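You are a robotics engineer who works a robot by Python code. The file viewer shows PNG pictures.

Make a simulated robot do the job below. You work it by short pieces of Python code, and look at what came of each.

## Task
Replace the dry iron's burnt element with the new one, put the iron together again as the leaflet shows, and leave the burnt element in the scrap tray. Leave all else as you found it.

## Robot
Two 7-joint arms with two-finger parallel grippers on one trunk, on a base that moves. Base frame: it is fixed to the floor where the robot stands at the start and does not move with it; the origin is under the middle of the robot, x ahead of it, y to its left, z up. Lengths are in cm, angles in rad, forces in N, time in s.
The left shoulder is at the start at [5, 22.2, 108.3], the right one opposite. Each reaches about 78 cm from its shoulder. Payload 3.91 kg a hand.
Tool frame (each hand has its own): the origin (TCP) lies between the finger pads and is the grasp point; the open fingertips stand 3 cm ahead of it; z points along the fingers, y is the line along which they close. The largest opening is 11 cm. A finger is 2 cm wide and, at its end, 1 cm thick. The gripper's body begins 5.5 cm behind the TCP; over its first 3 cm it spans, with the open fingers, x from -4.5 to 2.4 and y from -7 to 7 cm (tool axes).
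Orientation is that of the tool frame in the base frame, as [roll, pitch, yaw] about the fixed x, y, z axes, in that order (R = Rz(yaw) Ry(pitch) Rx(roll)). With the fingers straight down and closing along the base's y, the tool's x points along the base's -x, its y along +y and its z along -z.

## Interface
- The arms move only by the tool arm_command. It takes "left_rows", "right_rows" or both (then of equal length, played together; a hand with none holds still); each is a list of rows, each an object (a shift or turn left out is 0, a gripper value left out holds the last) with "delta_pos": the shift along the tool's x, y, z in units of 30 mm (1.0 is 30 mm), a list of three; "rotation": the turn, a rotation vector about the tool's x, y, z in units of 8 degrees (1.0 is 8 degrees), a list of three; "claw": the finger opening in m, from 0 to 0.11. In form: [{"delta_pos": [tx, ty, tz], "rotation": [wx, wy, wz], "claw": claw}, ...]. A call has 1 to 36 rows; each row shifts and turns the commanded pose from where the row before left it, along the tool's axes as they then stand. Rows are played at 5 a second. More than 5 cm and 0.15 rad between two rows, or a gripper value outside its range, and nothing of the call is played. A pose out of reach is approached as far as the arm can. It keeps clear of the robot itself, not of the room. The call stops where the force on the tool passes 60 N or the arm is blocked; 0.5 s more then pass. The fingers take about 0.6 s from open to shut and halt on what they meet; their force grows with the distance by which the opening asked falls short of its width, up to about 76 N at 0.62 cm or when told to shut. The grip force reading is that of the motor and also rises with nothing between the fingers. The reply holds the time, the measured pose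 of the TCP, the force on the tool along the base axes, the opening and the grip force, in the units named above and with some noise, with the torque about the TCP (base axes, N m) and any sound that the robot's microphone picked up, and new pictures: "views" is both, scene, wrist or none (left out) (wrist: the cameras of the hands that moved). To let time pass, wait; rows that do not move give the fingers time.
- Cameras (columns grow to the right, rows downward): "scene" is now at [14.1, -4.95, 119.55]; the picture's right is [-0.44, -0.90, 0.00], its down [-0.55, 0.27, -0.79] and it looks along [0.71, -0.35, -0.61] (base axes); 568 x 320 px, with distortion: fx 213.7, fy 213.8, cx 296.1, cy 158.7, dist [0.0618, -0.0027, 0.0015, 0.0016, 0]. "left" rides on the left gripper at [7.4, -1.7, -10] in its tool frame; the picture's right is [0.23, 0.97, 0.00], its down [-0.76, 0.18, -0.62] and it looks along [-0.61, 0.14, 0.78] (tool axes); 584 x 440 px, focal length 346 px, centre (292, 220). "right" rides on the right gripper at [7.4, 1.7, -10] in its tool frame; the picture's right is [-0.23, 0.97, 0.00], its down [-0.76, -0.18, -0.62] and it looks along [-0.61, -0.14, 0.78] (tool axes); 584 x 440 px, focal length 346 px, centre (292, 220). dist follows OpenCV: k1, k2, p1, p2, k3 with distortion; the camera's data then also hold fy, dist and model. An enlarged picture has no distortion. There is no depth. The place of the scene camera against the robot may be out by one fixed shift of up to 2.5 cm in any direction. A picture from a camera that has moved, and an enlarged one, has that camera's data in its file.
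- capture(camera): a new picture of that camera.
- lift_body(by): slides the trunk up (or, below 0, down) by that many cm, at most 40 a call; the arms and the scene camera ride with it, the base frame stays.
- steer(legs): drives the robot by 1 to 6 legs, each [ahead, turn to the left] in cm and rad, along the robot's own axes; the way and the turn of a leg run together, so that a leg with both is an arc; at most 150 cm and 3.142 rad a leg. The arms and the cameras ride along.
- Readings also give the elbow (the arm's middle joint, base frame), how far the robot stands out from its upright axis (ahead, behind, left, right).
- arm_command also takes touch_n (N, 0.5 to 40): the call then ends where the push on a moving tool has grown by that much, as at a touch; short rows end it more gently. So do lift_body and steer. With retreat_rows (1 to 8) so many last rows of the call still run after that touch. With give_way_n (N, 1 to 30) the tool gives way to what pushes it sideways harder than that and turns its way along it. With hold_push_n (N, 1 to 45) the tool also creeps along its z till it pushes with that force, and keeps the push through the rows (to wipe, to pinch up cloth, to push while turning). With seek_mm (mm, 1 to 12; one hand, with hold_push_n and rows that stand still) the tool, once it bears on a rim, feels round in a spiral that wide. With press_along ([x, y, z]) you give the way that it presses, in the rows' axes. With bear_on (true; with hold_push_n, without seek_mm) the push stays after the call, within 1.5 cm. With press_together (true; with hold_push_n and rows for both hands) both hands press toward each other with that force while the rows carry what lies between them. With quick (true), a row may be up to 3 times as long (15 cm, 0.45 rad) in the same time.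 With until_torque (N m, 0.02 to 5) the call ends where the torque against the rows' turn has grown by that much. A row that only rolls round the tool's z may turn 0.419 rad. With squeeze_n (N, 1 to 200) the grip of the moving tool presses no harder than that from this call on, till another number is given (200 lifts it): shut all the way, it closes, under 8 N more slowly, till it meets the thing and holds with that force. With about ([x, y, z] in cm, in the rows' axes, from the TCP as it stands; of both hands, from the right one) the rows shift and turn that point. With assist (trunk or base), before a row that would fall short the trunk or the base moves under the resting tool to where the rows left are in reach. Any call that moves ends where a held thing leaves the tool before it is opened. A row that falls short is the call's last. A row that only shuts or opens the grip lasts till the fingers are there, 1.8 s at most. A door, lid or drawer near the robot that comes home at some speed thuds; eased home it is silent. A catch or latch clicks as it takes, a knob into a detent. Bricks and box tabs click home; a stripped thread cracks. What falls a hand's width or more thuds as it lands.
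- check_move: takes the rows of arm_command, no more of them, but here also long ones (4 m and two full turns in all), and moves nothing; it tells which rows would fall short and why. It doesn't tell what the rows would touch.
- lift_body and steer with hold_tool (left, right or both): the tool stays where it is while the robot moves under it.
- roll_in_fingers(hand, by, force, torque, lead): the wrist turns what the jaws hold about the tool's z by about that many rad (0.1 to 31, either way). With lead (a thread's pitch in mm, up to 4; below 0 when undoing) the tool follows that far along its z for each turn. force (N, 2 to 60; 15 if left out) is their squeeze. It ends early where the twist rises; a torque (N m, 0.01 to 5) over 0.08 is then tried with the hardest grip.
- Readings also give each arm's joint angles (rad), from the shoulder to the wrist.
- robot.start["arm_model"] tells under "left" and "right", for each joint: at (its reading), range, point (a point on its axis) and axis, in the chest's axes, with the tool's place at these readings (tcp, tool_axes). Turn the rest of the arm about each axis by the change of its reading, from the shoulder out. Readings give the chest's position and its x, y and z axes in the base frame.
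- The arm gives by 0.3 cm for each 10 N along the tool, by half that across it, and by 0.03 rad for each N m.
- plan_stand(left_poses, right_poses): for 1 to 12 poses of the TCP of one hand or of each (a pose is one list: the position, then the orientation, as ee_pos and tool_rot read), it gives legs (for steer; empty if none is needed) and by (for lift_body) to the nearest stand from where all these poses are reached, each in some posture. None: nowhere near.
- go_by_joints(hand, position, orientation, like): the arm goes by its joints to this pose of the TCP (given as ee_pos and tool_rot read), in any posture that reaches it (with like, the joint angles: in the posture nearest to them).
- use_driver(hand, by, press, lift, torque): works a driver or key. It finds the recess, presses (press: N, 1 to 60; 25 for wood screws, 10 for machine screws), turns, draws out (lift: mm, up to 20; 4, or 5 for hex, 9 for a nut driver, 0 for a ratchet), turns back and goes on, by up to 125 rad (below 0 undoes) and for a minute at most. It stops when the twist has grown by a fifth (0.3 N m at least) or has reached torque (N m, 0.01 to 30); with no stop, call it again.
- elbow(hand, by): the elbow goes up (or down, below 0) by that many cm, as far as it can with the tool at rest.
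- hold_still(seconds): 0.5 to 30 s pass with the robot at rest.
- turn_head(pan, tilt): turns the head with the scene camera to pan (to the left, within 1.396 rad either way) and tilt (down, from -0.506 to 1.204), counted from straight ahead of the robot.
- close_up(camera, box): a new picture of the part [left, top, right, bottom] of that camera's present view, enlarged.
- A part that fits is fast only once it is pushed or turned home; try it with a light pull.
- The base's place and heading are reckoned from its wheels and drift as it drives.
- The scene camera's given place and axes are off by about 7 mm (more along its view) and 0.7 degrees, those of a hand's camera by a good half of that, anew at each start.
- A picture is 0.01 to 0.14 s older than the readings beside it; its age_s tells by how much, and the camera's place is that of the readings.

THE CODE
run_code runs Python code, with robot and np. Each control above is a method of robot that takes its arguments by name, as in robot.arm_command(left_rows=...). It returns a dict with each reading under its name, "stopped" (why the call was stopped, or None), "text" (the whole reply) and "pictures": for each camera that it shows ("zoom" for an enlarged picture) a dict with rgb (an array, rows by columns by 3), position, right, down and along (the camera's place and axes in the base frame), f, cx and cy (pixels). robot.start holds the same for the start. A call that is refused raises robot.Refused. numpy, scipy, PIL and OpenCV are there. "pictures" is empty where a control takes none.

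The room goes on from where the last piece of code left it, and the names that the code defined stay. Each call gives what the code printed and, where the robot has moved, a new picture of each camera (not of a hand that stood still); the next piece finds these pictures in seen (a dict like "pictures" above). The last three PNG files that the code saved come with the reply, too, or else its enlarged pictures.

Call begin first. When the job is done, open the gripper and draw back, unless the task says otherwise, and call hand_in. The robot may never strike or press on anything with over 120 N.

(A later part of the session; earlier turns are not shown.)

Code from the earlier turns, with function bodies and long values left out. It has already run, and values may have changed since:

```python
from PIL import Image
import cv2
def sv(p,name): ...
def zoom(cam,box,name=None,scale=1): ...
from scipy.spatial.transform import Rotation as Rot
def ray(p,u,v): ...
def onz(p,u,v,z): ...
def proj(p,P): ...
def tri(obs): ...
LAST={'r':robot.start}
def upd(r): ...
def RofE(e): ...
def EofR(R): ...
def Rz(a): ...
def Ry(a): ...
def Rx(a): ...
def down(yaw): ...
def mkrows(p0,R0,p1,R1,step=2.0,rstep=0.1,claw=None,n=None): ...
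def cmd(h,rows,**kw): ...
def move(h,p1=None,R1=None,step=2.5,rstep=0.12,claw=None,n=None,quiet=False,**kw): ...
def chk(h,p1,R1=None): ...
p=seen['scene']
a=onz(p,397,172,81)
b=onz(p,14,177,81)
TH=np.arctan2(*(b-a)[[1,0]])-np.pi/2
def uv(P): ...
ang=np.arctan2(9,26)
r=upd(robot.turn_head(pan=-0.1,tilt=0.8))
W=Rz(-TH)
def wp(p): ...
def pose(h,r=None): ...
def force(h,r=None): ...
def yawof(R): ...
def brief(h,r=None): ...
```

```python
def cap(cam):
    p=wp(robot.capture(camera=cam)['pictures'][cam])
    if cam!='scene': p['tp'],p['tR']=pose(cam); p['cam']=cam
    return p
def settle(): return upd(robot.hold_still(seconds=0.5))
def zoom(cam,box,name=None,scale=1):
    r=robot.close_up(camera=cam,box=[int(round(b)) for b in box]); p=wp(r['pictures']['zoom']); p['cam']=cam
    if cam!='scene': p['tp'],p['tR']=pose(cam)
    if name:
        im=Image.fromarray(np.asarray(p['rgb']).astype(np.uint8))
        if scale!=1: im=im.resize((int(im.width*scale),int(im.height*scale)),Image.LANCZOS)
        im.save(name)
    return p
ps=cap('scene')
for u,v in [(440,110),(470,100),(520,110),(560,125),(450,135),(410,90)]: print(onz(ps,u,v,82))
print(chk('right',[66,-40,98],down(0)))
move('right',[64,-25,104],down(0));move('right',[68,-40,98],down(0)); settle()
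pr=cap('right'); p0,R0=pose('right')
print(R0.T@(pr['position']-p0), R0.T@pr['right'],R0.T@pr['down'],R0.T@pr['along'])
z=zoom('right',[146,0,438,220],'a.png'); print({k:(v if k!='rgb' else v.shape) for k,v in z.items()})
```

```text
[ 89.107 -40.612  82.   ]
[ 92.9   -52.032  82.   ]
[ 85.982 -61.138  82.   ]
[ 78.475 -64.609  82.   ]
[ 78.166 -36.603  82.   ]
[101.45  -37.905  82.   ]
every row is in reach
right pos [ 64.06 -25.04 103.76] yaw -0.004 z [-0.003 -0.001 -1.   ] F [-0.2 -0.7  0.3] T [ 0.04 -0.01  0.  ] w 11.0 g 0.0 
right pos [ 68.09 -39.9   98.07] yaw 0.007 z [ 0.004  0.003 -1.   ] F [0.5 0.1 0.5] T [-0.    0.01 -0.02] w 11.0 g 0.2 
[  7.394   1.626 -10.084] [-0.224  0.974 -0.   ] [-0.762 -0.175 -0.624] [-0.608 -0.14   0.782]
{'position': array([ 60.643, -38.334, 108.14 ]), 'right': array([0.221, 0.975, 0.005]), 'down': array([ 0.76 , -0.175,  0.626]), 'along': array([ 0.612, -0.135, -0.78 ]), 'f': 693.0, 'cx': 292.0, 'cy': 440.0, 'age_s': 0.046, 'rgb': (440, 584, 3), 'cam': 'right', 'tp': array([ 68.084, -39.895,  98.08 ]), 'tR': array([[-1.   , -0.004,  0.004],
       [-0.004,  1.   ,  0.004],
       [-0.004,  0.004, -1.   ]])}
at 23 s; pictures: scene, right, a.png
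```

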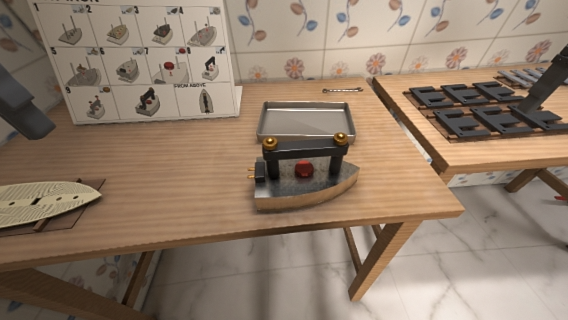

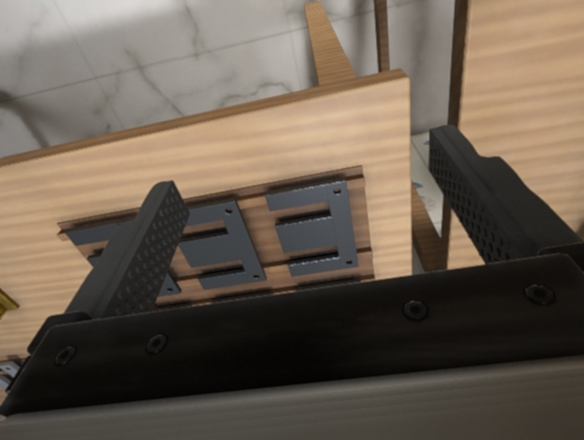

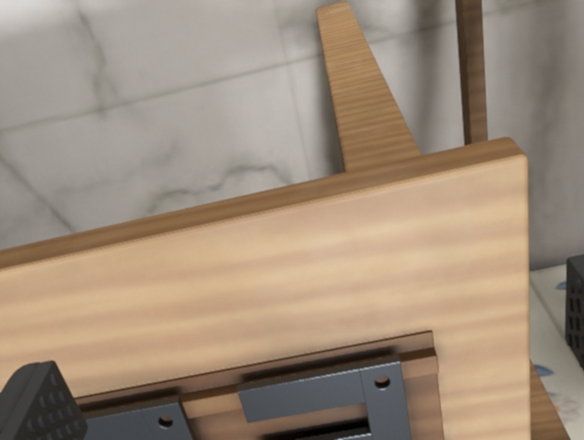

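```python
print(tri([(ps,452,131),(pr,338,187)]), onz(pr,338,187,82),onz(pr,349,261,82),onz(pr,229,212,82))
def zat(cam,P,mag=4,name=None,scale=1,base=None):
    b=base or cap(cam); u,v=proj(b,P); H_,W_=b['rgb'].shape[:2]; w=W_/mag/2; h=H_/mag/2
    u=min(max(u,w),W_-w); v=min(max(v,h),H_-h)
    return zoom(cam,[u-w,v-h,u+w,v+h],name,scale)
T=np.array([76.,-37.,82.])
CAL=[]
def calposes(h,T,lst,store):
    for yaw,tx,ty,d,ox,oy in lst:
        R=down(yaw)@Rx(tx)@Ry(ty)
        P=T-R@np.array([ox,oy,d])
        t=chk(h,P,R)
        if 'every row' not in t: print('skip',yaw,t[:100]); continue
        r=move(h,P,R,quiet=True); settle()
        if r['stopped']: print(r['stopped']); break
        b=cap(h); store.append((b,zat(h,T,2.5,base=b)))
calposes('right',T,[(0,0,0,14,0,0),(0,0,0,10,1,0),(0.6,0,0,12,0,0),(1.2,0,0,12,1,0),(1.2,0,0,19,0,0),(0.3,0.3,0,14,0,0),(0,0,-0.3,16,-3,0),(-0.6,0,0,12,0,0),(-1.2,0,0,12,0,0),(-1.7,0,0,12,0,0),(-1.2,0,0,20,0,0),(-0.3,-0.3,0,14,2,0),(0,0,0,20,3,0)],CAL)
def montage(ims,cols,name,sc=1):
    h,w=ims[0].shape[:2]; rows=(len(ims)+cols-1)//cols
    M=np.zeros((rows*h,cols*w,3),np.uint8)
    for i,im in enumerate(ims): M[i//cols*h:i//cols*h+im.shape[0],i%cols*w:i%cols*w+im.shape[1]]=im[:h,:w]
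    if sc!=1: M=cv2.resize(M,None,fx=sc,fy=sc,interpolation=cv2.INTER_AREA if sc<1 else cv2.INTER_CUBIC)
    Image.fromarray(M).save(name)
montage([c[1]['rgb'] for c in CAL],4,'a.png',0.5)
for b,z in CAL: print(b['tR'].T@(b['position']-b['tp']), b['tR'].T@b['along'])
```

```text
(array([ 78.923, -37.837,  82.007]), [0.489, 0.489]) [ 78.359 -37.973  82.   ] [ 88.002 -38.139  82.   ] [ 78.855 -48.455  82.   ]
[ 7.496  1.83  -9.999] [-0.606 -0.142  0.782]
[  7.444   1.834 -10.039] [-0.606 -0.143  0.783]
[  7.272   1.683 -10.046] [-0.607 -0.143  0.782]
[ 7.306  1.663 -9.939] [-0.608 -0.141  0.781]
[  7.267   1.777 -10.149] [-0.606 -0.14   0.783]
[  7.464   1.704 -10.06 ] [-0.608 -0.141  0.781]
[  7.296   1.808 -10.202] [-0.606 -0.143  0.782]
[ 7.345  1.885 -9.947] [-0.608 -0.141  0.781]
[  7.426   1.747 -10.072] [-0.607 -0.141  0.782]
[  7.439   1.661 -10.122] [-0.607 -0.143  0.782]
[  7.327   1.813 -10.155] [-0.605 -0.14   0.784]
[  7.431   1.79  -10.09 ] [-0.608 -0.143  0.781]
[ 7.359  1.802 -9.902] [-0.607 -0.141  0.782]
at 49 s; pictures: scene, right, a.png
```

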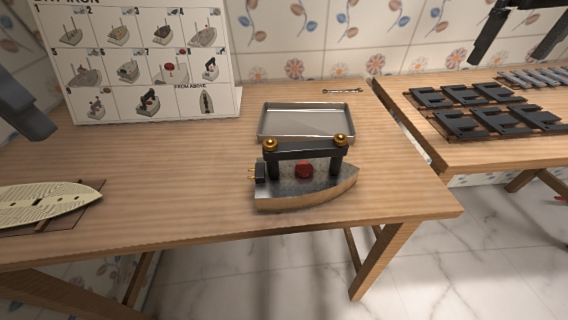

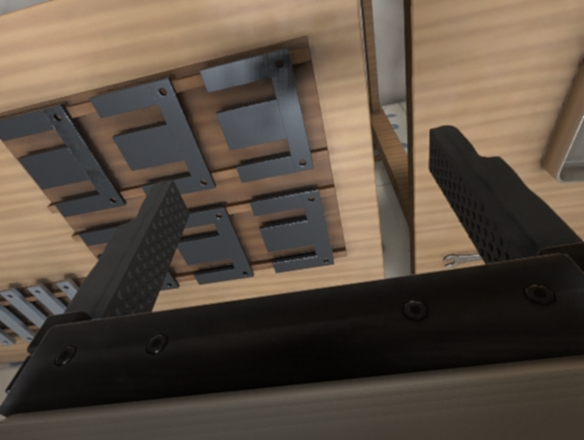

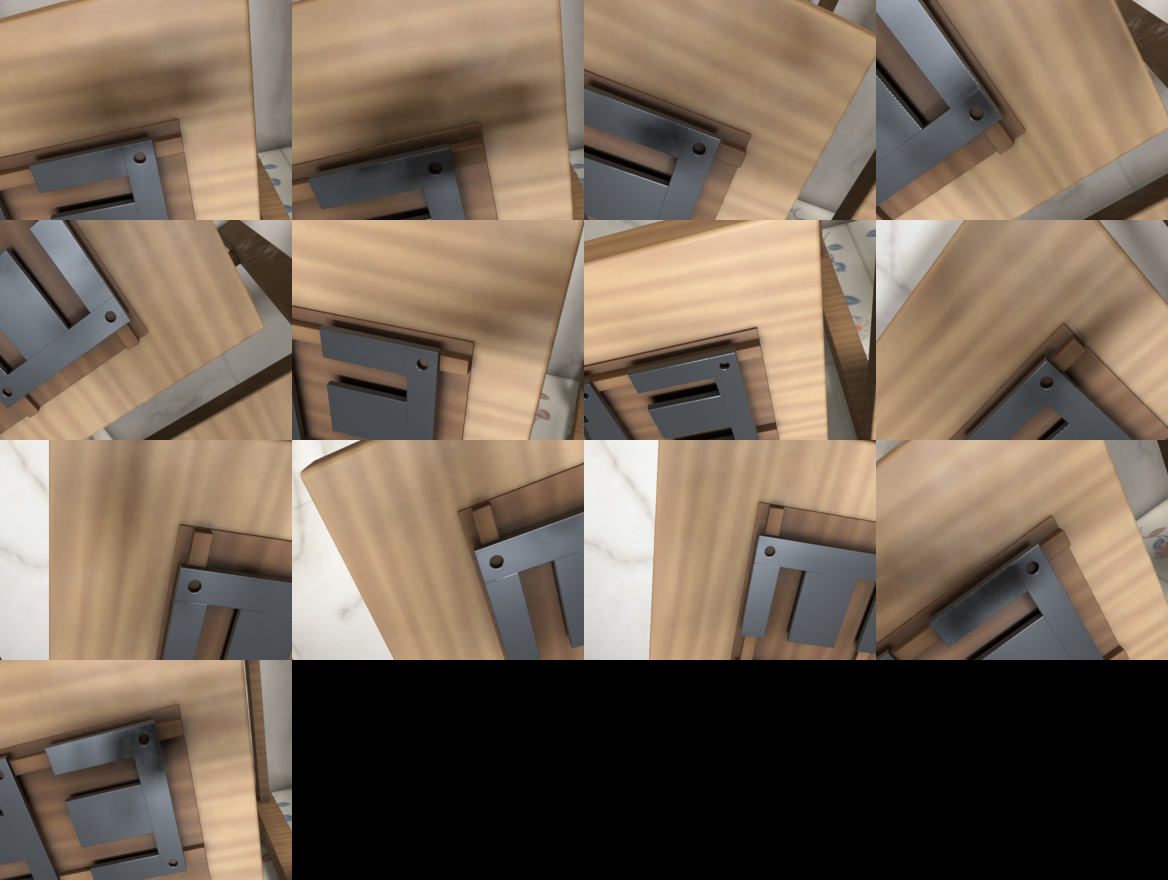

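```python
def rect(p,C,half,res=0.02,hv=None):
    hv=hv or half
    nu=int(round(2*half/res)); nv=int(round(2*hv/res))
    uu=C[0]+half-(np.arange(nu)+0.5)*res; vv=C[1]+hv-(np.arange(nv)+0.5)*res
    U,V=np.meshgrid(uu,vv,indexing='ij'); P=np.stack([U,V,np.full_like(U,C[2])],-1)
    m=proj(p,P.reshape(-1,3)).reshape(nu,nv,2).astype(np.float32)
    return cv2.remap(np.ascontiguousarray(p['rgb']).astype(np.uint8),m[...,0]-PO,m[...,1]-PO,cv2.INTER_CUBIC)
PO=0.5
hp=[(139,158),(435-292,168),(699-584,149),(977-876,113),(110,317-220),(421-292,364-220),(724-584,366-220),(1046-876,382-220),(194,586-440),(496-292,562-440),(769-584,551-440),(1033-876,567-440),(143,739-660)]
X,res=tri([(c[1],2*u,2*v) for c,(u,v) in zip(CAL,hp)]); print(X,res)
montage([rect(c[1],X+[-0.5,0.5,0],2.5,0.02) for c in CAL],5,'a.png')
```

```text
[ 78.462 -37.982  82.665] [0.117, 0.214, 0.202, 0.438, 0.31, 0.344, 0.145, 0.174, 0.336, 0.398, 0.463, 0.259, 0.243]
at 49 s; pictures: a.png
```

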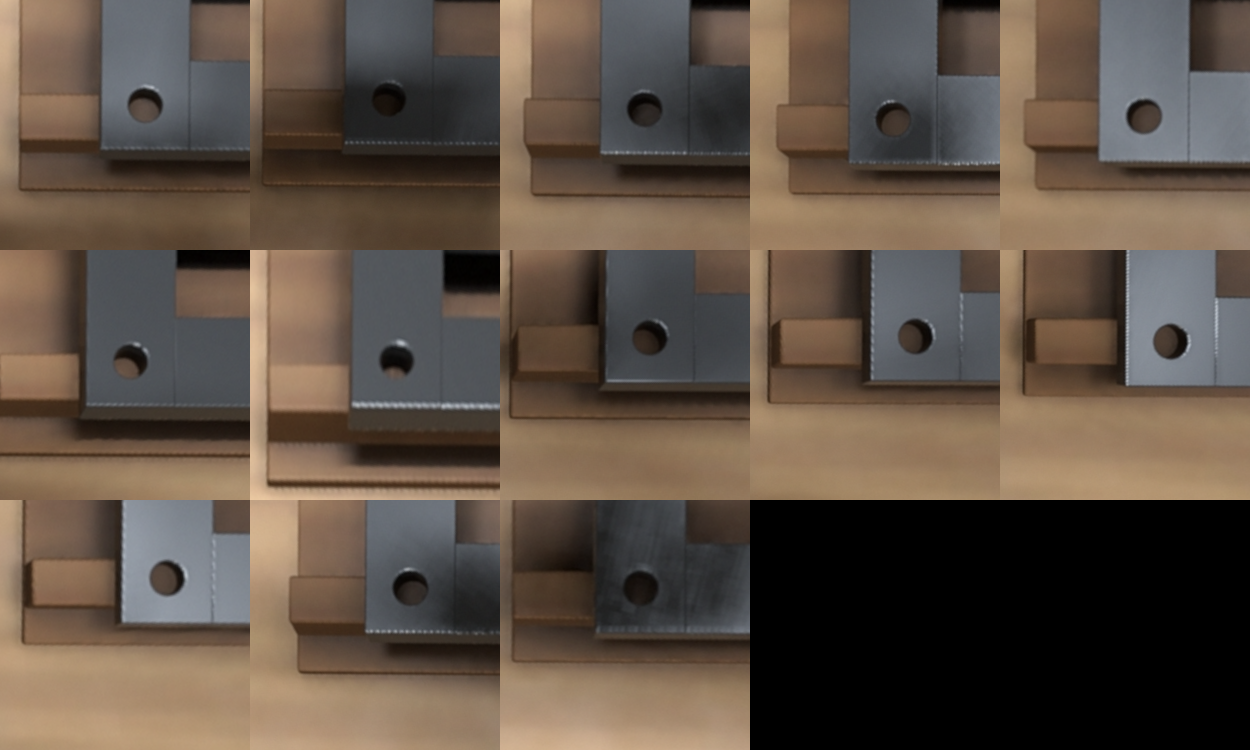

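```python
from scipy import ndimage, optimize
def findcirc(p,C,rad,search=0.6,res=0.02,sign=1,chan=2,ret=False):
    half=rad+search+0.15
    im=rect(p,C,half,res).astype(np.float32); g=cv2.GaussianBlur(im[...,chan] if chan is not None else im.mean(2),(0,0),1.2)
    g=np.log(g+10)
    n=g.shape[0]; k=int((rad+0.12)/res); yy,xx=np.mgrid[-k:k+1,-k:k+1]; rr=np.hypot(xx,yy)*res
    gy,gx=np.gradient(g); m=np.hypot(gx,gy)+1e-6; s=np.minimum(m,np.percentile(m,93))/m; gx*=s; gy*=s
    w=np.exp(-((rr-rad)/0.025)**2); d=np.maximum(np.hypot(xx,yy),1)
    S=sign*(cv2.filter2D(gx.astype(np.float32),-1,(w*xx/d).astype(np.float32))+cv2.filter2D(gy.astype(np.float32),-1,(w*yy/d).astype(np.float32)))
    Y,X_=np.mgrid[:n,:n]; S[np.hypot(Y-(n-1)/2,X_-(n-1)/2)*res>search]=-1e9
    i,j=np.unravel_index(S.argmax(),S.shape)
    def sub(a,b,c): 
        return 0 if min(a,c)<-1e8 else 0.5*(a-c)/(a-2*b+c)
    ii=i+sub(S[i-1,j],S[i,j],S[i+1,j]); jj=j+sub(S[i,j-1],S[i,j],S[i,j+1])
    P=np.array([C[0]+half-(ii+0.5)*res,C[1]+half-(jj+0.5)*res,C[2]])
    return P,S[i,j]
NOM={'right':(np.array([7.4,1.7,-10.]),np.array([[-0.224,0.974,0],[-0.762,-0.175,-0.624],[-0.607,-0.1415,0.782]]).T),
     'left':(np.array([7.4,-1.7,-10.]),np.array([[0.224,0.974,0],[-0.762,0.175,-0.624],[-0.607,0.1415,0.782]]).T)}
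for k in NOM: NOM[k]=(NOM[k][0],Rot.from_matrix(NOM[k][1]).as_matrix())
def corr(p,x,mode='cam'):
    q=dict(p)
    if mode=='cam':
        Rc=np.stack([p['right'],p['down'],p['along']],1); Rc=Rot.from_matrix(Rc).as_matrix(); pc=p['position']
    else:
        t,Rn=NOM[p['cam']]; Rc=p['tR']@Rn; pc=p['tp']+p['tR']@t
    q['position']=pc+Rc@x[:3]; Rc=Rc@Rot.from_rotvec(x[3:6]).as_matrix()
    q['right'],q['down'],q['along']=Rc.T
    return q
def ba(obs,X0,mode,prior=(0.5,0.012),verbose=True):
    def f(x):
        e=[]
        for p,k,uv_ in obs:
            q=corr(p,x[:6],mode); Xk=x[6+3*k:9+3*k]
            e.append((proj(q,Xk)-uv_)/p['f']*np.linalg.norm(Xk-q['position'])/0.03)
        return np.concatenate(e+[x[:3]/prior[0],x[3:6]/prior[1]])
    s=optimize.least_squares(f,np.r_[np.zeros(6),np.ravel(X0)],loss='soft_l1')
    e=s.fun[:-6].reshape(-1,2)*0.03
    if verbose: print(mode,'x',s.x[:6].round(4),'X',s.x[6:].reshape(-1,3),'rms',np.sqrt((e**2).sum(1).mean()),'\n',np.linalg.norm(e,axis=1).round(2))
    return s.x
obs=[]
for b,z in CAL:
    P,s=findcirc(z,X,0.345); obs.append((z,0,proj(z,P)))
xc=ba(obs,[X],'cam'); xt=ba(obs,[X],'tool')
```

```text
cam x [-0.381 -0.158 -0.391  0.002  0.005 -0.015] X [[ 78.454 -38.232  81.895]] rms 0.0764983137223414 
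 [0.18 0.09 0.05 0.06 0.03 0.07 0.01 0.07 0.06 0.03 0.11 0.05 0.02]
tool x [-0.649 -0.215 -0.793 -0.006  0.012 -0.006] X [[ 78.482 -38.319  81.796]] rms 0.05772481062598206 
 [0.07 0.07 0.08 0.04 0.07 0.02 0.03 0.11 0.06 0.05 0.01 0.01 0.03]
at 49 s; pictures: none, as the robot has not moved
```

```python
move('right',[77,-38,92],down(0)); settle()
def rel(h,d,rv=(0,0,0),n=1,**kw):
    p0,R0=pose(h)
    return cmd(h,mkrows(p0,R0,p0+np.array(d,float),Rot.from_rotvec(rv).as_matrix()@R0,n=n),**kw)
X=np.array([78.47,-38.28,81.85])
b0=cap('right'); u,v=proj(corr(b0,xt,'tool'),X); box=[u-58,v-44,u+58,v+44]
z0=zoom('right',box); q0=corr(z0,xt,'tool'); P0,_=findcirc(q0,X,0.345,res=0.01)
cum=np.zeros(3)
for d in [(0,0,0),(.05,0,0),(.05,0,0),(.05,0,0),(.05,0,0),(-.05,0,0),(-.05,0,0),(-.05,0,0),(-.05,0,0),(0,.1,0),(0,.1,0),(0,.1,0),(0,-.1,0),(0,-.1,0),(0,-.1,0),(.3,0,0),(-.3,0,0)]:
    rel('right',d); settle(); cum+=d
    z=zoom('right',box); q=dict(q0); q['rgb']=z['rgb']; P,_=findcirc(q,X,0.345,res=0.01)
    Pt,_=findcirc(corr(z,xt,'tool'),X,0.345,res=0.01); Pc,_=findcirc(corr(z,xc,'cam'),X,0.345,res=0.01)
    print('cmd',cum[:2],'tcp',(z['tp']-z0['tp']),'cam',z['position']-z0['position'],'rot',Rot.from_matrix(z['tR']@z0['tR'].T).as_rotvec(),'img',(P0-P)[:2],'Xt',(Pt-X)[:2],'Xc',(Pc-X)[:2])
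```

```text
right pos [ 76.98 -38.11  91.75] yaw -0.002 z [-0.002 -0.006 -1.   ] F [0.  0.2 0. ] T [0.01 0.   0.01] w 11.0 g 0.0 
cmd [0. 0.] tcp [0.005 0.013 0.01 ] cam [0.005 0.013 0.01 ] rot [0. 0. 0.] img [0.011 0.004] Xt [ 0.038 -0.095] Xc [0.051 0.067]
cmd [0.05 0.  ] tcp [ 0.037  0.039 -0.08 ] cam [ 0.029 -0.108  0.01 ] rot [0. 0. 0.] img [0.112 0.001] Xt [-0.072 -0.06 ] Xc [-0.01  -0.079]
cmd [0.1 0. ] tcp [ 0.066 -0.069  0.05 ] cam [ 0.172 -0.107  0.04 ] rot [0. 0. 0.] img [ 0.194 -0.043] Xt [-0.065 -0.133] Xc [0.007 0.002]
cmd [0.15 0.  ] tcp [ 0.057 -0.073  0.05 ] cam [ 0.176 -0.116  0.04 ] rot [0. 0. 0.] img [ 0.189 -0.046] Xt [-0.069 -0.135] Xc [ 0.016 -0.004]
cmd [0.2 0. ] tcp [-0.036  0.005 -0.04 ] cam [ 0.134 -0.025 -0.12 ] rot [0. 0. 0.] img [ 0.14  -0.034] Xt [-0.154 -0.06 ] Xc [0.028 0.12 ]
cmd [0.15 0.  ] tcp [-0.031 -0.004 -0.03 ] cam [ 0.138 -0.034 -0.12 ] rot [0. 0. 0.] img [ 0.139 -0.039] Xt [-0.146 -0.066] Xc [0.035 0.116]
cmd [0.1 0. ] tcp [-0.031 -0.004 -0.03 ] cam [ 0.138 -0.034 -0.12 ] rot [0. 0. 0.] img [ 0.142 -0.04 ] Xt [-0.148 -0.065] Xc [0.032 0.116]
cmd [0.05 0.  ] tcp [ 0.004 -0.031 -0.09 ] cam [ 0.104 -0.172 -0.24 ] rot [0. 0. 0.] img [ 0.022 -0.129] Xt [-0.021  0.   ] Xc [0.047 0.04 ]
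cmd [0. 0.] tcp [-0.159  0.102 -0.05 ] cam [-0.109 -0.074 -0.07 ] rot [-0.    -0.001 -0.   ] img [-0.06  -0.021] Xt [-0.071  0.023] Xc [-0.043  0.068]
cmd [0.  0.1] tcp [-0.047 -0.088  0.   ] cam [-0.007 -0.103 -0.06 ] rot [0. 0. 0.] img [ 0.013 -0.059] Xt [-0.02  -0.133] Xc [-0.007  0.035]
cmd [0.  0.2] tcp [-0.066  0.069  0.   ] cam [ 0.054  0.026 -0.12 ] rot [-0.    -0.001 -0.   ] img [0.046 0.145] Xt [-0.061 -0.18 ] Xc [-0.019 -0.021]
cmd [0.  0.3] tcp [0.001 0.233 0.08 ] cam [ 0.014  0.25  -0.05 ] rot [-0.    -0.001 -0.   ] img [0.062 0.249] Xt [ 0.026 -0.127] Xc [-0.004  0.073]
cmd [0.  0.2] tcp [-0.069  0.333 -0.01 ] cam [ 0.065  0.097 -0.04 ] rot [0. 0. 0.] img [0.044 0.147] Xt [-0.077  0.082] Xc [0.049 0.025]
cmd [0.  0.1] tcp [ 0.015  0.085 -0.02 ] cam [ 0.054  0.003 -0.01 ] rot [0. 0. 0.] img [0.023 0.043] Xt [ 0.024 -0.061] Xc [0.057 0.027]
cmd [0. 0.] tcp [-0.125  0.007 -0.03 ] cam [ 0.02  -0.112 -0.11 ] rot [0. 0. 0.] img [ 0.002 -0.059] Xt [-0.101 -0.035] Xc [-0.019  0.039]
cmd [0.3 0. ] tcp [ 0.344 -0.003 -0.07 ] cam [ 0.225 -0.148 -0.22 ] rot [0. 0. 0.] img [ 0.264 -0.074] Xt [ 0.09  -0.029] Xc [-0.054  0.018]
cmd [0. 0.] tcp [-0.022  0.023  0.02 ] cam [-0.022 -0.187 -0.15 ] rot [0. 0. 0.] img [-0.003 -0.056] Xt [ 0.031 -0.026] Xc [-0.021 -0.075]
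at 68 s; pictures: scene, right, 162_zoom.png, 165_zoom.png, 168_zoom.png
```

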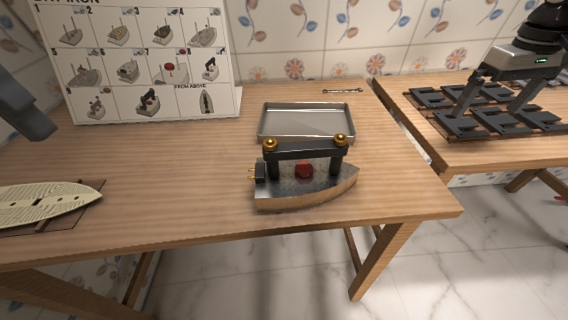

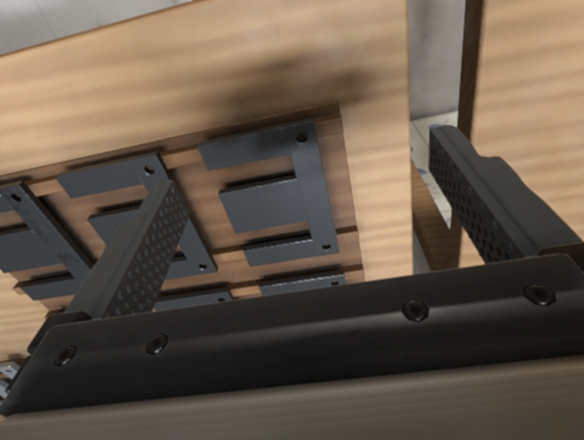

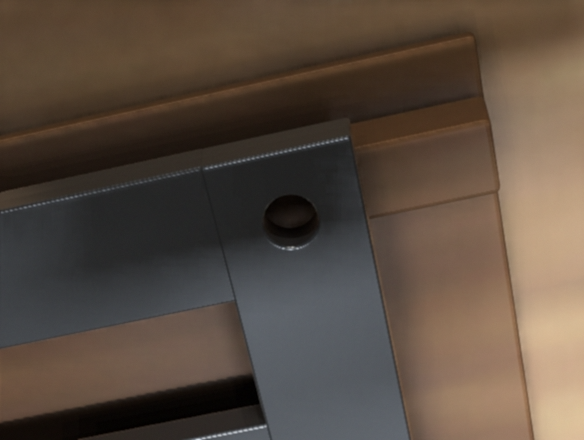

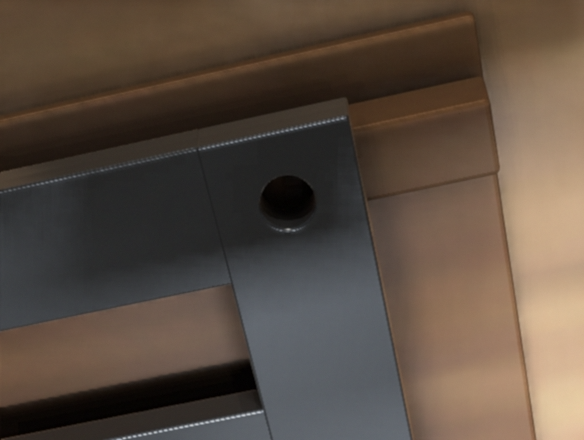

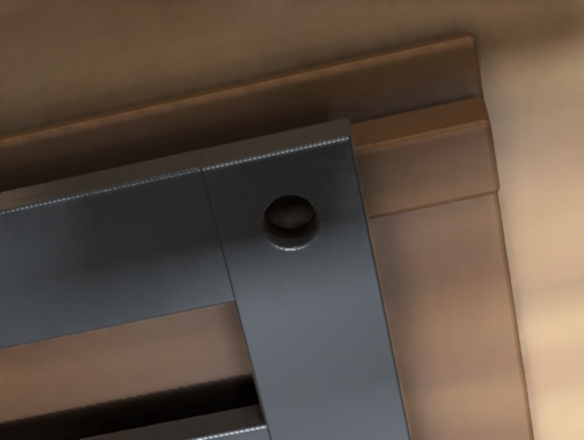

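```python
def corr(p,x,mode='avg'):
    q=dict(p)
    Rc=Rot.from_matrix(np.stack([p['right'],p['down'],p['along']],1)).as_matrix(); pc=p['position']
    if 'tp' in p:
        t,Rn=NOM[p['cam']]; pt=p['tp']+p['tR']@t
        if mode=='tool': pc=pt
        if mode=='avg': pc=(pc+pt)/2
    q['position']=pc+Rc@x[:3]; Rc=Rc@Rot.from_rotvec(x[3:6]).as_matrix()
    q['right'],q['down'],q['along']=Rc.T
    return q
xa=ba(obs,[X],'avg')
print(np.mean([b['tR'].T@(b['position']-b['tp']) for b,z in CAL],0))
Rn=np.mean([b['tR'].T@np.stack([b['right'],b['down'],b['along']],1) for b,z in CAL],0); print(Rn.T.round(4).tolist())
im=rect(corr(CAL[-1][0],xa),np.array([90,-48,81.85]),16,0.04)
Image.fromarray(im).save('a.png')
```

```text
avg x [-0.443 -0.265 -0.673 -0.006  0.007 -0.014] X [[ 78.485 -38.274  81.819]] rms 0.04998618940728649 
 [0.1  0.05 0.05 0.07 0.02 0.01 0.03 0.01 0.06 0.02 0.07 0.04 0.01]
[  7.375   1.769 -10.056]
[[-0.2273, 0.9738, 0.0001], [-0.7616, -0.1776, -0.6232], [-0.6069, -0.1417, 0.782]]
at 68 s; pictures: a.png
```

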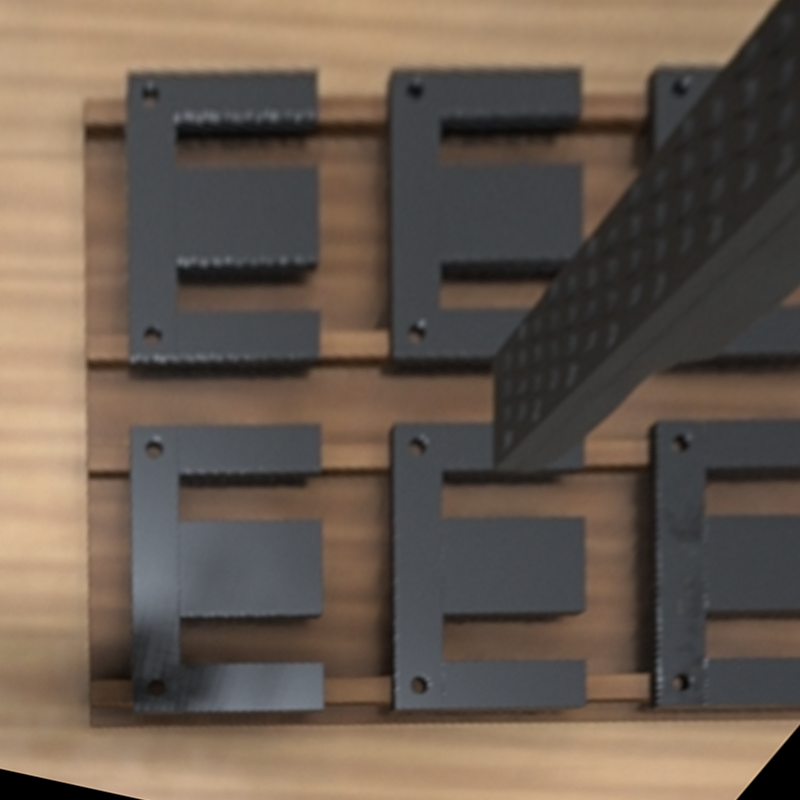

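```python
NOM['right']=(np.array([7.4,1.73,-10.03]),Rot.from_matrix(Rn).as_matrix())
NOM['left']=(np.array([7.4,-1.73,-10.03]),Rot.from_matrix(Rn*np.array([[-1,1,1],[1,-1,-1],[-1,1,1]])).as_matrix()); print(NOM['left'][1].T)
mask=np.zeros((440,584),np.uint8)
cv2.fillPoly(mask,[np.array([(0,440),(0,370),(45,310),(110,220),(160,170),(195,195),(170,295),(475,255),(420,170),(425,115),(505,150),(584,225),(584,440)])],1)
mask=cv2.dilate(mask,np.ones((9,9)))
H0=[np.array([106-i*0.04,-32-j*0.04,81.85]) for j,i in [(156,686),(154,447),(419,684),(418,445),(683,682),(682,442),(152,333),(416,330),(151,92),(415,89)]]
def ba2(views,obs,X0,x0=None):
    nv=len(views); nx=len(X0)
    def f(x):
        e=[];qs=[]
        for i in range(nv): qs.append(x[6+3*nx+6*i:12+3*nx+6*i])
        for p,i,k,uv_,sg in obs:
            q=corr(p,x[:6]+qs[i]); e.append((proj(q,x[6+3*k:9+3*k])-uv_)/sg)
        return np.concatenate(e+[x[:3]/0.5,x[3:6]/0.01]+[np.r_[q[:3]/0.04,q[3:]/0.0007] for q in qs])
    s=optimize.least_squares(f,np.r_[np.zeros(6) if x0 is None else x0,np.ravel(X0),np.zeros(6*nv)],loss='soft_l1',x_scale='jac',max_nfev=25)
    C=np.linalg.pinv(s.jac.T@s.jac)
    print('x',s.x[:6].round(4).tolist(),'sd',np.sqrt(np.diag(C))[:6].round(4).tolist()); print(s.x[6:6+3*nx].reshape(-1,3))
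    print('res',np.percentile(abs(s.fun[:2*len(obs)]),[50,90,99]),'view pos',s.x[6+3*nx:].reshape(-1,6).std(0).round(4).tolist())
    return s.x[:6],s.x[6:6+3*nx].reshape(-1,3)
O=[]
for i,(b,z) in enumerate(CAL):
    qz=corr(z,xa); P,s=findcirc(qz,H0[0],0.345); O.append((z,i,0,proj(qz,P),0.7))
    qb=corr(b,xa)
    for k,Hk in enumerate(H0):
        u,v=proj(qb,Hk)
        if k and 10<u<574 and 10<v<430 and not mask[int(v),int(u)] and np.linalg.norm(Hk-qb['position'])<33:
            P,s=findcirc(qb,Hk,0.33,search=0.35); O.append((b,i,k,proj(qb,P),0.6))
ks=sorted(set(o[2] for o in O if sum(q[2]==o[2] for q in O)>=3)); O=[(a,b,ks.index(c),d,e) for a,b,c,d,e in O if c in ks]
print(len(O),ks)
xr,HX=ba2(CAL,O,[H0[k] for k in ks],xa)
```

```text
[[ 0.227  0.974 -0.   ]
 [-0.762  0.178 -0.623]
 [-0.607  0.142  0.782]]
35 [0, 1, 2, 3, 6]
x [-0.4507, -0.2646, -0.6553, -0.0057, 0.0072, -0.0136] sd [0.1032, 0.1247, 0.2788, 0.0038, 0.0056, 0.007]
[[ 78.485 -38.274  81.816]
 [ 87.951 -38.181  81.969]
 [ 78.715 -49.014  81.503]
 [ 88.041 -48.706  81.967]
 [ 90.674 -40.963  80.865]]
Traceback (most recent call last):
  File "code17", line 31, in <module>
    xr,HX=ba2(CAL,O,[H0[k] for k in ks],xa)
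          ~~~^^^^^^^^^^^^^^^^^^^^^^^^^^^^^^
  File "code17", line 19, in ba2
    print('res',np.percentile(abs(s.fun[:2*len(obs)]),[50,90,99]),'view pos',s.x[6+3*nx:].reshape(-1,6).std(0).round(4).tolist())
                                                                             ~~~~~~~~~~~~~~~~~~~~^^^^^^
ValueError: cannot reshape array of size 81 into shape (6)
at 68 s; pictures: none, as the robot has not moved
```

```python
xr,HX=ba2(CAL,O,[H0[k] for k in ks],xa[:6])
for p,i,k,uv_,sg in O: print(i,k,(proj(corr(p,xr),HX[k])-uv_).round(1),end='; ')
```

```text
x [-0.3419, -0.1768, -0.3922, 0.0011, 0.0014, -0.0104] sd [0.0848, 0.121, 0.254, 0.0031, 0.0052, 0.0065]
[[ 78.46  -38.285  81.781]
 [ 87.916 -38.24   81.8  ]
 [ 78.494 -48.724  81.793]
 [ 87.975 -48.715  81.776]
 [ 92.328 -38.2    81.879]]
res [0.17  0.374 0.524] view pos [0.0306, 0.0292, 0.0074, 0.0002, 0.0002, 0.0001]
0 0 [1.9 3. ]; 0 1 [0.7 1. ]; 0 2 [0.6 1.1]; 1 0 [-2.8 -0.6]; 1 1 [-0.8  0.1]; 1 2 [-1.1  0.1]; 1 3 [-0.9 -0. ]; 2 0 [0.7 1.3]; 2 1 [0.4 0.2]; 2 2 [0.3 0.9]; 2 3 [0.4 0.5]; 3 0 [-3.1 -2.1]; 3 1 [-1.3 -0.8]; 3 4 [-1.  -0.6]; 4 0 [1.  0.2]; 5 0 [ 0.1 -0.1]; 5 1 [ 0.1 -0. ]; 5 2 [-0.1 -0.2]; 6 0 [ 1.2 -0.1]; 7 0 [ 0.  -0.4]; 7 1 [ 0.1 -0.3]; 7 2 [ 0.  -0.3]; 7 4 [ 0.1 -0.3]; 8 0 [ 0.2 -2. ]; 8 2 [-0.1 -0.9]; 8 3 [-0.  -0.7]; 8 4 [ 0.1 -0.5]; 9 0 [0.7 0.4]; 9 1 [0.3 0.5]; 9 2 [0.1 0. ]; 10 0 [-1.4  1.5]; 11 0 [-0.5 -1.6]; 11 1 [-0.1 -0.8]; 11 3 [-0.2 -0.4]; 12 0 [-0.1  0.5];
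at 68 s; pictures: none, as the robot has not moved
```

```python
XC={'right':xr,'left':np.zeros(6),'scene':np.zeros(6)}
def C(p): return corr(p,XC[p.get('cam','scene')])
def grip(h,w,n=1,**kw):
    r=upd(robot.arm_command(**{h+'_rows':[{'claw':w/100}]*n},**kw)); return r
move('right',[70,-30,102],down(0),quiet=True); move('right',[64,2,102],down(0)); settle()
V1=cap('right')
FG={}
for w in (6,3,1):
    grip('right',w); settle(); FG[w]=(zoom('right',[146,60,438,280]),LAST['r']['right_width'])
def draw(p,segs=(),pts=(),sc=1,col=(0,255,0),im=None):
    if im is None:
        im=np.ascontiguousarray(p['rgb']).astype(np.uint8).copy()
        if sc!=1: im=cv2.resize(im,None,fx=sc,fy=sc,interpolation=cv2.INTER_CUBIC)
    for s in segs:
        uv_=proj(p,np.array(s))*sc-0.5
        cv2.polylines(im,[np.round(uv_*16).astype(np.int32)],False,col,1,cv2.LINE_AA,4)
    for P in pts:
        u,v=np.round(proj(p,P)*sc-0.5).astype(int); cv2.drawMarker(im,(int(u),int(v)),col,cv2.MARKER_CROSS,9,1)
    return im
def toolcam(p):
    t,Rn=NOM[p['cam']]; x=XC[p['cam']]; q=dict(p); q['position']=t+Rn@x[:3]; q['right'],q['down'],q['along']=(Rn@Rot.from_rotvec(x[3:6]).as_matrix()).T; return q
ims=[]
for w in (6,3,1):
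    z,ww=FG[w]; print(ww)
    segs=[[(1,s*ww/2,-1),(1,s*ww/2,3),(-1,s*ww/2,3),(-1,s*ww/2,-1)] for s in (1,-1)]
    ims.append(draw(toolcam(z),segs))
ims.append(V1['rgb'])
montage(ims,2,'a.png')
```

```text
right pos [ 64.63  -2.41 101.79] yaw -0.005 z [-0.001  0.001 -1.   ] F [-0.3  0.7 -0.9] T [-0.    0.01  0.  ] w 11.0 g 0.0 
5.95
2.97
0.94
at 77 s; pictures: scene, right, a.png
```

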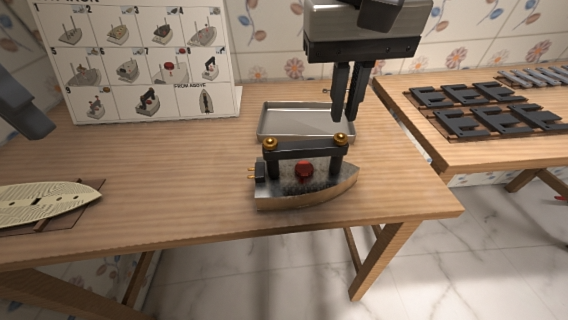

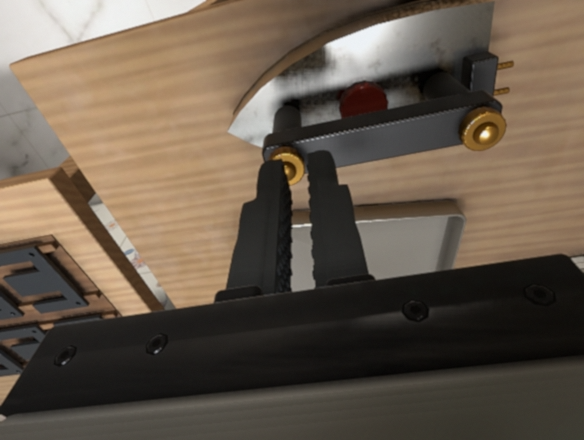

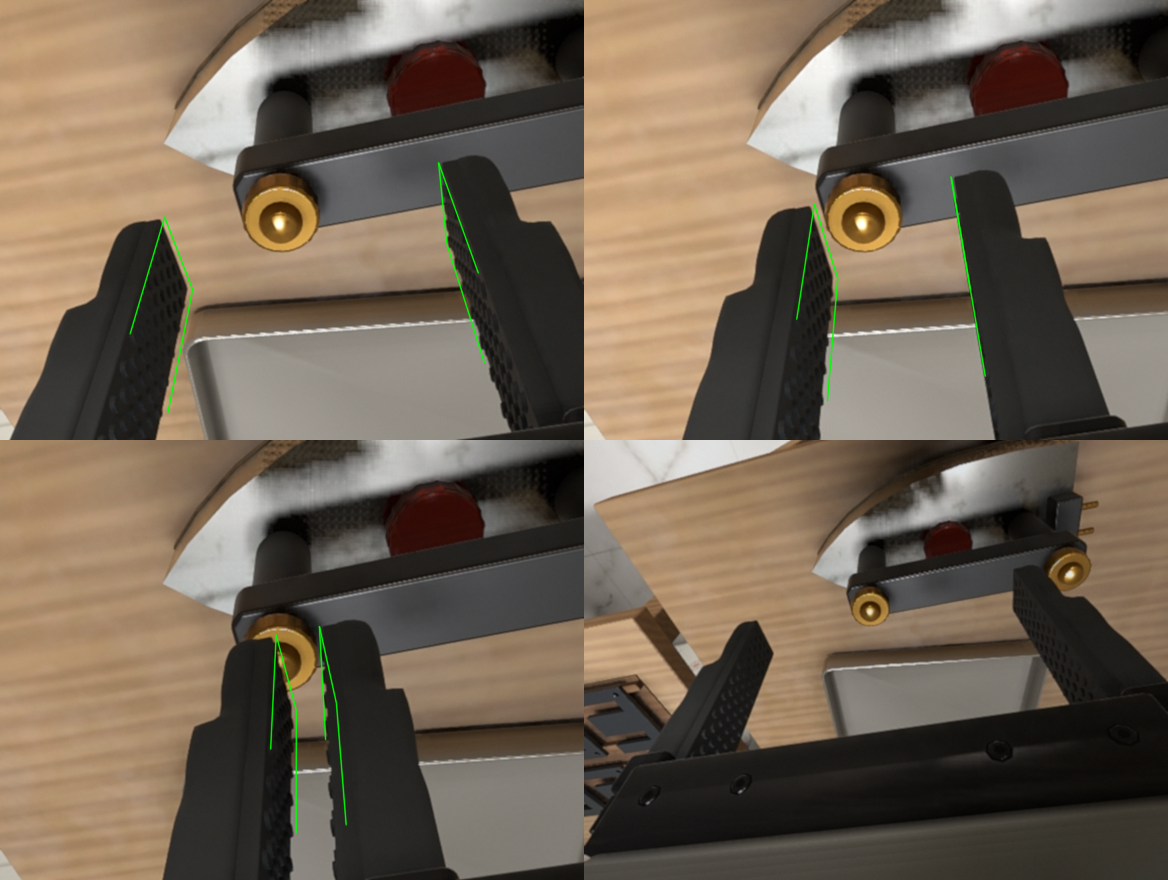

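```python
print(LAST['r']['text'])
print(chk('right',[64,2,102],down(0)))
for y in (-1.57,0,1.57):
  for P in ([66,7,95],[66,-4,95],[66,2,86]):
    print(y,P,chk('right',P,down(y))[:400])
```

```text
clock: 76.7
left_ee_pos: [68.12, 5.59, 106.02]
left_tool_rot: [-3.142, -0.001, 2.68]
left_force: [0.1, 0.3, 0.8]
left_mean force: [-0.31, 0.21, -0.04]
left_torque: [0.02, -0.01, 0.0]
left_width: 10.98
left_grip_force: 0.0
left_joint angles: [1.922, 1.121, -1.347, 2.075, -1.154, 1.955, -2.089]
left_elbow: [64.78, 31.68, 113.46]
right_ee_pos: [57.43, -29.76, 101.75]
right_tool_rot: [3.14, -0.004, 2.695]
right_force: [0.4, 0.3, 0.0]
right_mean force: [-0.31, -0.17, -0.05]
right_torque: [0.0, 0.0, 0.0]
right_width: 0.94
right_grip_force: 0.1
right_joint angles: [-1.154, 2.562, 1.492, 1.831, 1.95, -1.628, 1.234]
right_elbow: [35.89, -48.66, 118.48]
trunk travel left (down, up): [-32.3, 15.9]
robot x, y, heading: [26.71, -2.78, -0.465]
stands out: [44.2, 29.3, 54.7, 42.7]
chest position: [26.72, -3.0, 108.13]
chest axes: [[0.8955, -0.445, 0.0], [0.445, 0.8955, 0.0], [0.0, 0.0, 1.0]]
head pan, tilt: [-0.099, 0.799]
right hand would fall short: row 1 (row 1: joint 1, 2 at its end (1 is at the shoulder); short by 4.3 cm and 0.0 rad; another posture of the arm reaches the last pose; with assist the robot looks for a place from which the rows are in reach)
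-1.57 [66, 7, 95] right hand would fall short: row 1, 2, 3, 4, 5, 6, 7, 8, 9, 10, 11, 12 (row 1: joint 1, 2 at its end (1 is at the shoulder); short by 0.6 cm and 0.07 rad; another posture of the arm reaches the last pose; with assist the robot looks for a place from which the rows are in reach)
-1.57 [66, -4, 95] every row is in reach
-1.57 [66, 2, 86] right hand would fall short: row 2, 4, 5, 6, 8, 9, 10, 11, 12 (row 2: joint 1, 2 at its end (1 is at the shoulder); short by 1.4 cm and 0.122 rad; another posture of the arm reaches the last pose; with assist the robot looks for a place from which the rows are in reach)
0 [66, 7, 95] right hand would fall short: row 1, 2, 3 (row 1: joint 1, 2 at its end (1 is at the shoulder); short by 3.8 cm and 0.0 rad; another posture of the arm reaches the last pose; with assist the robot looks for a place from which the rows are in reach)
0 [66, -4, 95] every row is in reach
0 [66, 2, 86] right hand would fall short: row 1, 2, 3, 4 (row 1: joint 1, 2 at its end (1 is at the shoulder); short by 3.0 cm and 0.0 rad; another posture of the arm reaches the last pose; with assist the robot looks for a place from which the rows are in reach)
1.57 [66, 7, 95] right hand would fall short: row 1, 2, 3, 4, 5, 6, 7, 8, 9, 10, 11, 12 (row 1: joint 1, 2 at its end (1 is at the shoulder); short by 0.8 cm and 0.122 rad; another posture of the arm reaches the last pose; with assist the robot looks for a place from which the rows are in reach)
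1.57 [66, -4, 95] every row is in reach
1.57 [66, 2, 86] right hand would fall short: row 2, 4, 5, 6, 7, 8, 9, 10, 11, 12 (row 2: joint 1, 2 at its end (1 is at the shoulder); short by 1.4 cm and 0.14 rad; another posture of the arm reaches the last pose; with assist the robot looks for a place from which the rows are in reach)
at 77 s; pictures: scene
```

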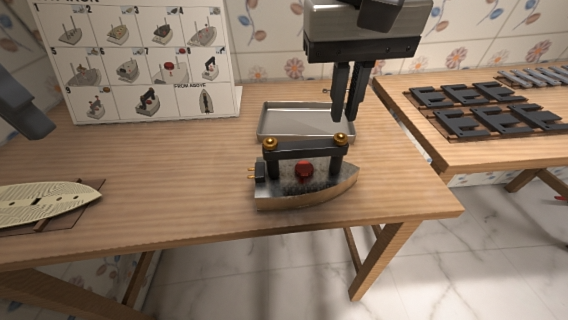

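```python
def move(h,p1=None,R1=None,step=2.5,rstep=0.12,claw=None,n=None,quiet=False,**kw):
    p0,R0=pose(h)
    p1=p0 if p1 is None else np.array(p1,float); R1=R0 if R1 is None else R1
    r=cmd(h,mkrows(p0,R0,p1,R1,step,rstep,claw,n),**kw)
    if not quiet: brief(h)
    e=pose(h)[0]-p1
    if np.linalg.norm(e)>0.6: print('OFF by',e, extra(r))
    return r
def extra(r):
    keys=[k for k in r.keys() if k not in('text','pictures')]
    return [l for l in r['text'].split('\n') if l.split(':')[0] not in keys or not any(l.startswith(x) for x in ('clock','left_','right_','trunk','robot x','stands','chest','head'))]
r=move('right',[62,-15,108],down(0),claw=11)
r=move('right',[54,-38,108],down(0)); print(r['right_joint angles'],extra(r))
```

```text
right pos [ 62.13 -15.24 108.04] yaw 0.004 z [ 0.004  0.007 -1.   ] F [0.1 0.7 0.3] T [0.02 0.04 0.01] w 11.02 g 0.1 
right pos [ 54.26 -38.17 108.14] yaw 0.006 z [ 0.003  0.001 -1.   ] F [-0.7 -0.6  0.3] T [ 0.   -0.01 -0.02] w 11.02 g 0.1 
[0.422, 1.74, 0.099, 1.815, 1.876, -2.026, 0.264] ["right joints allow a turn about the tool's z of: [3.142, -3.142]"]
at 81 s; pictures: scene, right
```

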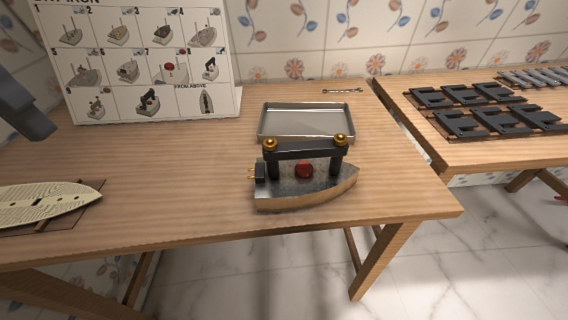

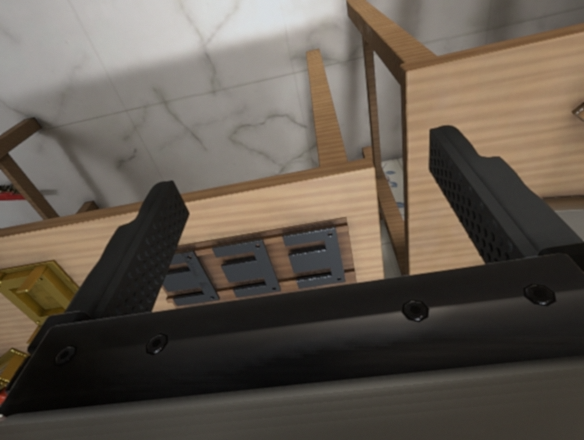

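```python
AM=robot.start['arm_model']
def fk(h,q):
    m=AM[h]; R=np.eye(3); t=np.zeros(3); pts=[]
    for i in range(7):
        a=R@np.array(m['axis'][i]); p=R@np.array(m['point'][i])+t; pts.append(p)
        Q=Rot.from_rotvec(a/np.linalg.norm(a)*(q[i]-m['at'][i])).as_matrix()
        R=Q@R; t=Q@(t-p)+p
    P=R@np.array(m['tcp'])+t; Rt=R@np.array(m['tool_axes']).T
    r=LAST['r']; A=W@np.array(r['chest axes']).T; c=W@np.array(r['chest position'])
    return c+A@P, A@Rt, [c+A@p for p in pts]
def ik(h,P,R,q0,wm=0.3):
    rg=np.array(AM[h]['range']); mid=rg.mean(1); hw=(rg[:,1]-rg[:,0])/2
    def f(q):
        p,Rr,_=fk(h,q); return np.r_[(p-P),20*Rot.from_matrix(Rr.T@R).as_rotvec(),wm*((q-mid)/hw)**3]
    s=optimize.least_squares(f,np.clip(q0,rg[:,0]+.01,rg[:,1]-.01),bounds=(rg[:,0],rg[:,1]))
    return s.x,np.linalg.norm(s.fun[:6])
print(fk('right',LAST['r']['right_joint angles'])[0])
for P in ([54,-38,108],[62,-25,102],[66,2,100],[66,2,86],[66,22,86],[80,22,86],[85,0,88]):
    for q0 in ([1.9,0.6,-1.6,1.8,1.9,-1.6,1.2],[1.9,0.6,-1.6,1.8,-1.2,1.6,-1.9]):
        q,e=ik('right',np.array(P),down(0),q0); print(P,q.round(2),round(e,2),fk('right',q)[2][3].round(0))
```

```text
[ 54.113 -38.065 108.08 ]
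[54, -38, 108] [ 0.38  2.13 -0.18  1.82  2.13 -1.67  0.1 ] 0.0 [ 25. -39. 123.]
[54, -38, 108] [ 0.41  2.03 -0.13  1.82 -1.08  1.75 -2.99] 0.01 [ 26. -40. 121.]
[62, -25, 102] [ 2.07  1.24 -1.72  1.94  1.84 -1.82  0.7 ] 0.0 [ 39. -41. 113.]
[62, -25, 102] [ 2.07  1.24 -1.71  1.94 -1.3   1.82 -2.44] 0.0 [ 40. -41. 113.]
[66, 2, 100] [ 1.98  0.43 -1.71  1.73  1.94 -1.55  1.26] 0.0 [ 55. -25. 119.]
[66, 2, 100] [ 2.02  0.42 -1.76  1.73 -1.17  1.51 -1.9 ] 0.0 [ 55. -25. 120.]
[66, 2, 86] [ 1.62  0.44 -1.74  1.8   1.59 -1.42  1.33] 0.0 [ 57. -25. 109.]
[66, 2, 86] [ 1.67  0.43 -1.79  1.8  -1.52  1.38 -1.81] 0.0 [ 57. -25. 110.]
[66, 22, 86] [ 1.55 -0.22 -1.66  1.17  1.58 -1.49  1.38] 0.01 [ 59.  -6. 107.]
[66, 22, 86] [ 1.59 -0.23 -1.71  1.17 -1.5   1.45 -1.77] 0.01 [ 59.  -6. 108.]
[80, 22, 86] [ 1.5  -0.4  -1.57  0.46  1.51 -1.43  0.84] 2.77 [ 57.  -1. 106.]
[80, 22, 86] [ 1.5  -0.4  -1.57  0.46 -1.63  1.43 -2.3 ] 2.77 [ 57.  -1. 106.]
[85, 0, 88] [ 1.54  0.05 -1.55  0.63  1.54 -1.56  0.57] 0.01 [ 60. -14. 107.]
[85, 0, 88] [ 1.58  0.05 -1.67  0.63 -1.49  1.52 -2.58] 0.01 [ 60. -14. 108.]
at 81 s; pictures: none, as the robot has not moved
```

```python
def gbj(h,P,R,like):
    r=upd(robot.go_by_joints(hand=h,position=[float(x) for x in W.T@np.array(P,float)],orientation=[float(x) for x in EofR(W.T@R)],like=[float(x) for x in like])); brief(h); print(r[h+'_joint angles'],extra(r)); return r
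q0=np.array(LAST['r']['right_joint angles']); q1,_=ik('right',np.array([60,-28,105]),down(0),[2.07,1.24,-1.72,1.94,1.84,-1.82,0.7]); print(q1)
for s in np.linspace(0,1,6):
    P,R,pts=fk('right',q0+(q1-q0)*s); print(P.round(0),pts[3].round(0))
gbj('right',[60,-28,105],down(0),q1)
```

```text
[ 2.161  1.314 -1.699  1.916  1.872 -1.932  0.628]
[ 54. -38. 108.] [ 29. -43. 114.]
[ 55. -37. 106.] [ 29. -43. 111.]
[ 56. -35. 104.] [ 31. -44. 109.]
[ 58. -32. 103.] [ 34. -43. 109.]
[ 59. -30. 104.] [ 36. -43. 110.]
[ 60. -28. 105.] [ 37. -42. 113.]
right pos [ 60.01 -27.92 105.02] yaw 0.003 z [-0.001  0.002 -1.   ] F [0.2 0.5 0. ] T [-0.05 -0.    0.01] w 11.02 g 0.1 
[2.054, 1.316, -1.573, 1.916, 1.861, -1.963, 0.635] []
at 85 s; pictures: scene, right
```

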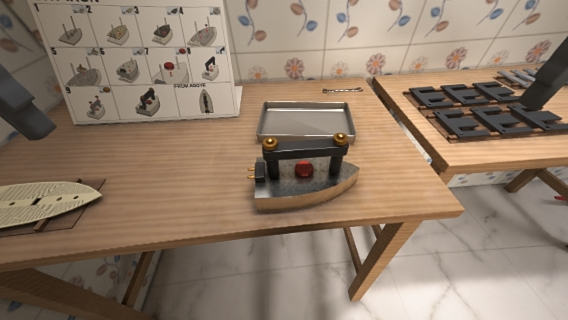

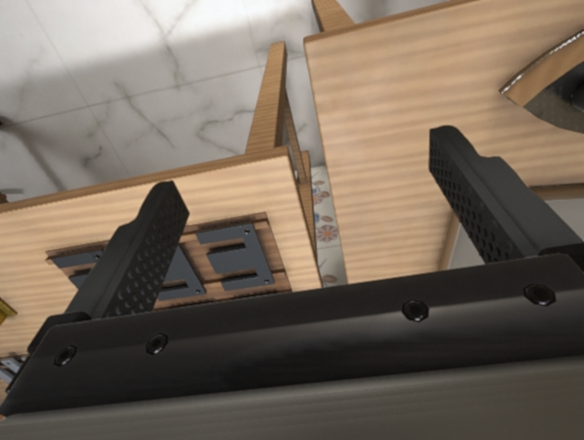

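```python
def goto(h,P,R,step=2.5,tol=0.13,quiet=False,**kw):
    P=np.array(P,float); r=move(h,P,R,step=step,quiet=True,**kw)
    for i in range(2):
        if r['stopped']: break
        p0,R0=pose(h); e=P-p0; rv=Rot.from_matrix(R@R0.T).as_rotvec()
        if np.linalg.norm(e)>1: break
        if np.linalg.norm(e)<tol and np.linalg.norm(rv)<0.004: break
        r=rel(h,0.7*e,0.7*rv,n=2)
    if not quiet: brief(h)
    return r
IV=[]
for P,y in [([64,2,101],0),([68,0,101],1.57),([66,4,101],-1.4)]:
    goto('right',P,down(y)); settle(); b=cap('right'); z=zat('right',[68,2,88],1.6,base=C(b)); IV.append((b,z))
    Image.fromarray(cv2.resize(z['rgb'],None,fx=2,fy=2,interpolation=cv2.INTER_CUBIC)).save('v%d.png'%len(IV))
```

```text
right pos [ 64.09   2.   101.13] yaw 0.003 z [ 0.004  0.006 -1.   ] F [ 0.5  0.2 -0.5] T [-0.02 -0.02  0.03] w 11.02 g 0.1 
right pos [ 68.07   0.11 100.95] yaw 1.575 z [ 0.003  0.002 -1.   ] F [0.4 0.3 0.2] T [-0.02  0.   -0.01] w 11.02 g 0.1 
right pos [ 66.06   4.18 101.04] yaw -1.403 z [ 0.001  0.004 -1.   ] F [ 0.5 -0.4  0.1] T [0.01 0.05 0.01] w 11.02 g 0.1
at 102 s; pictures: scene, right, v1.png, v2.png, v3.png
```

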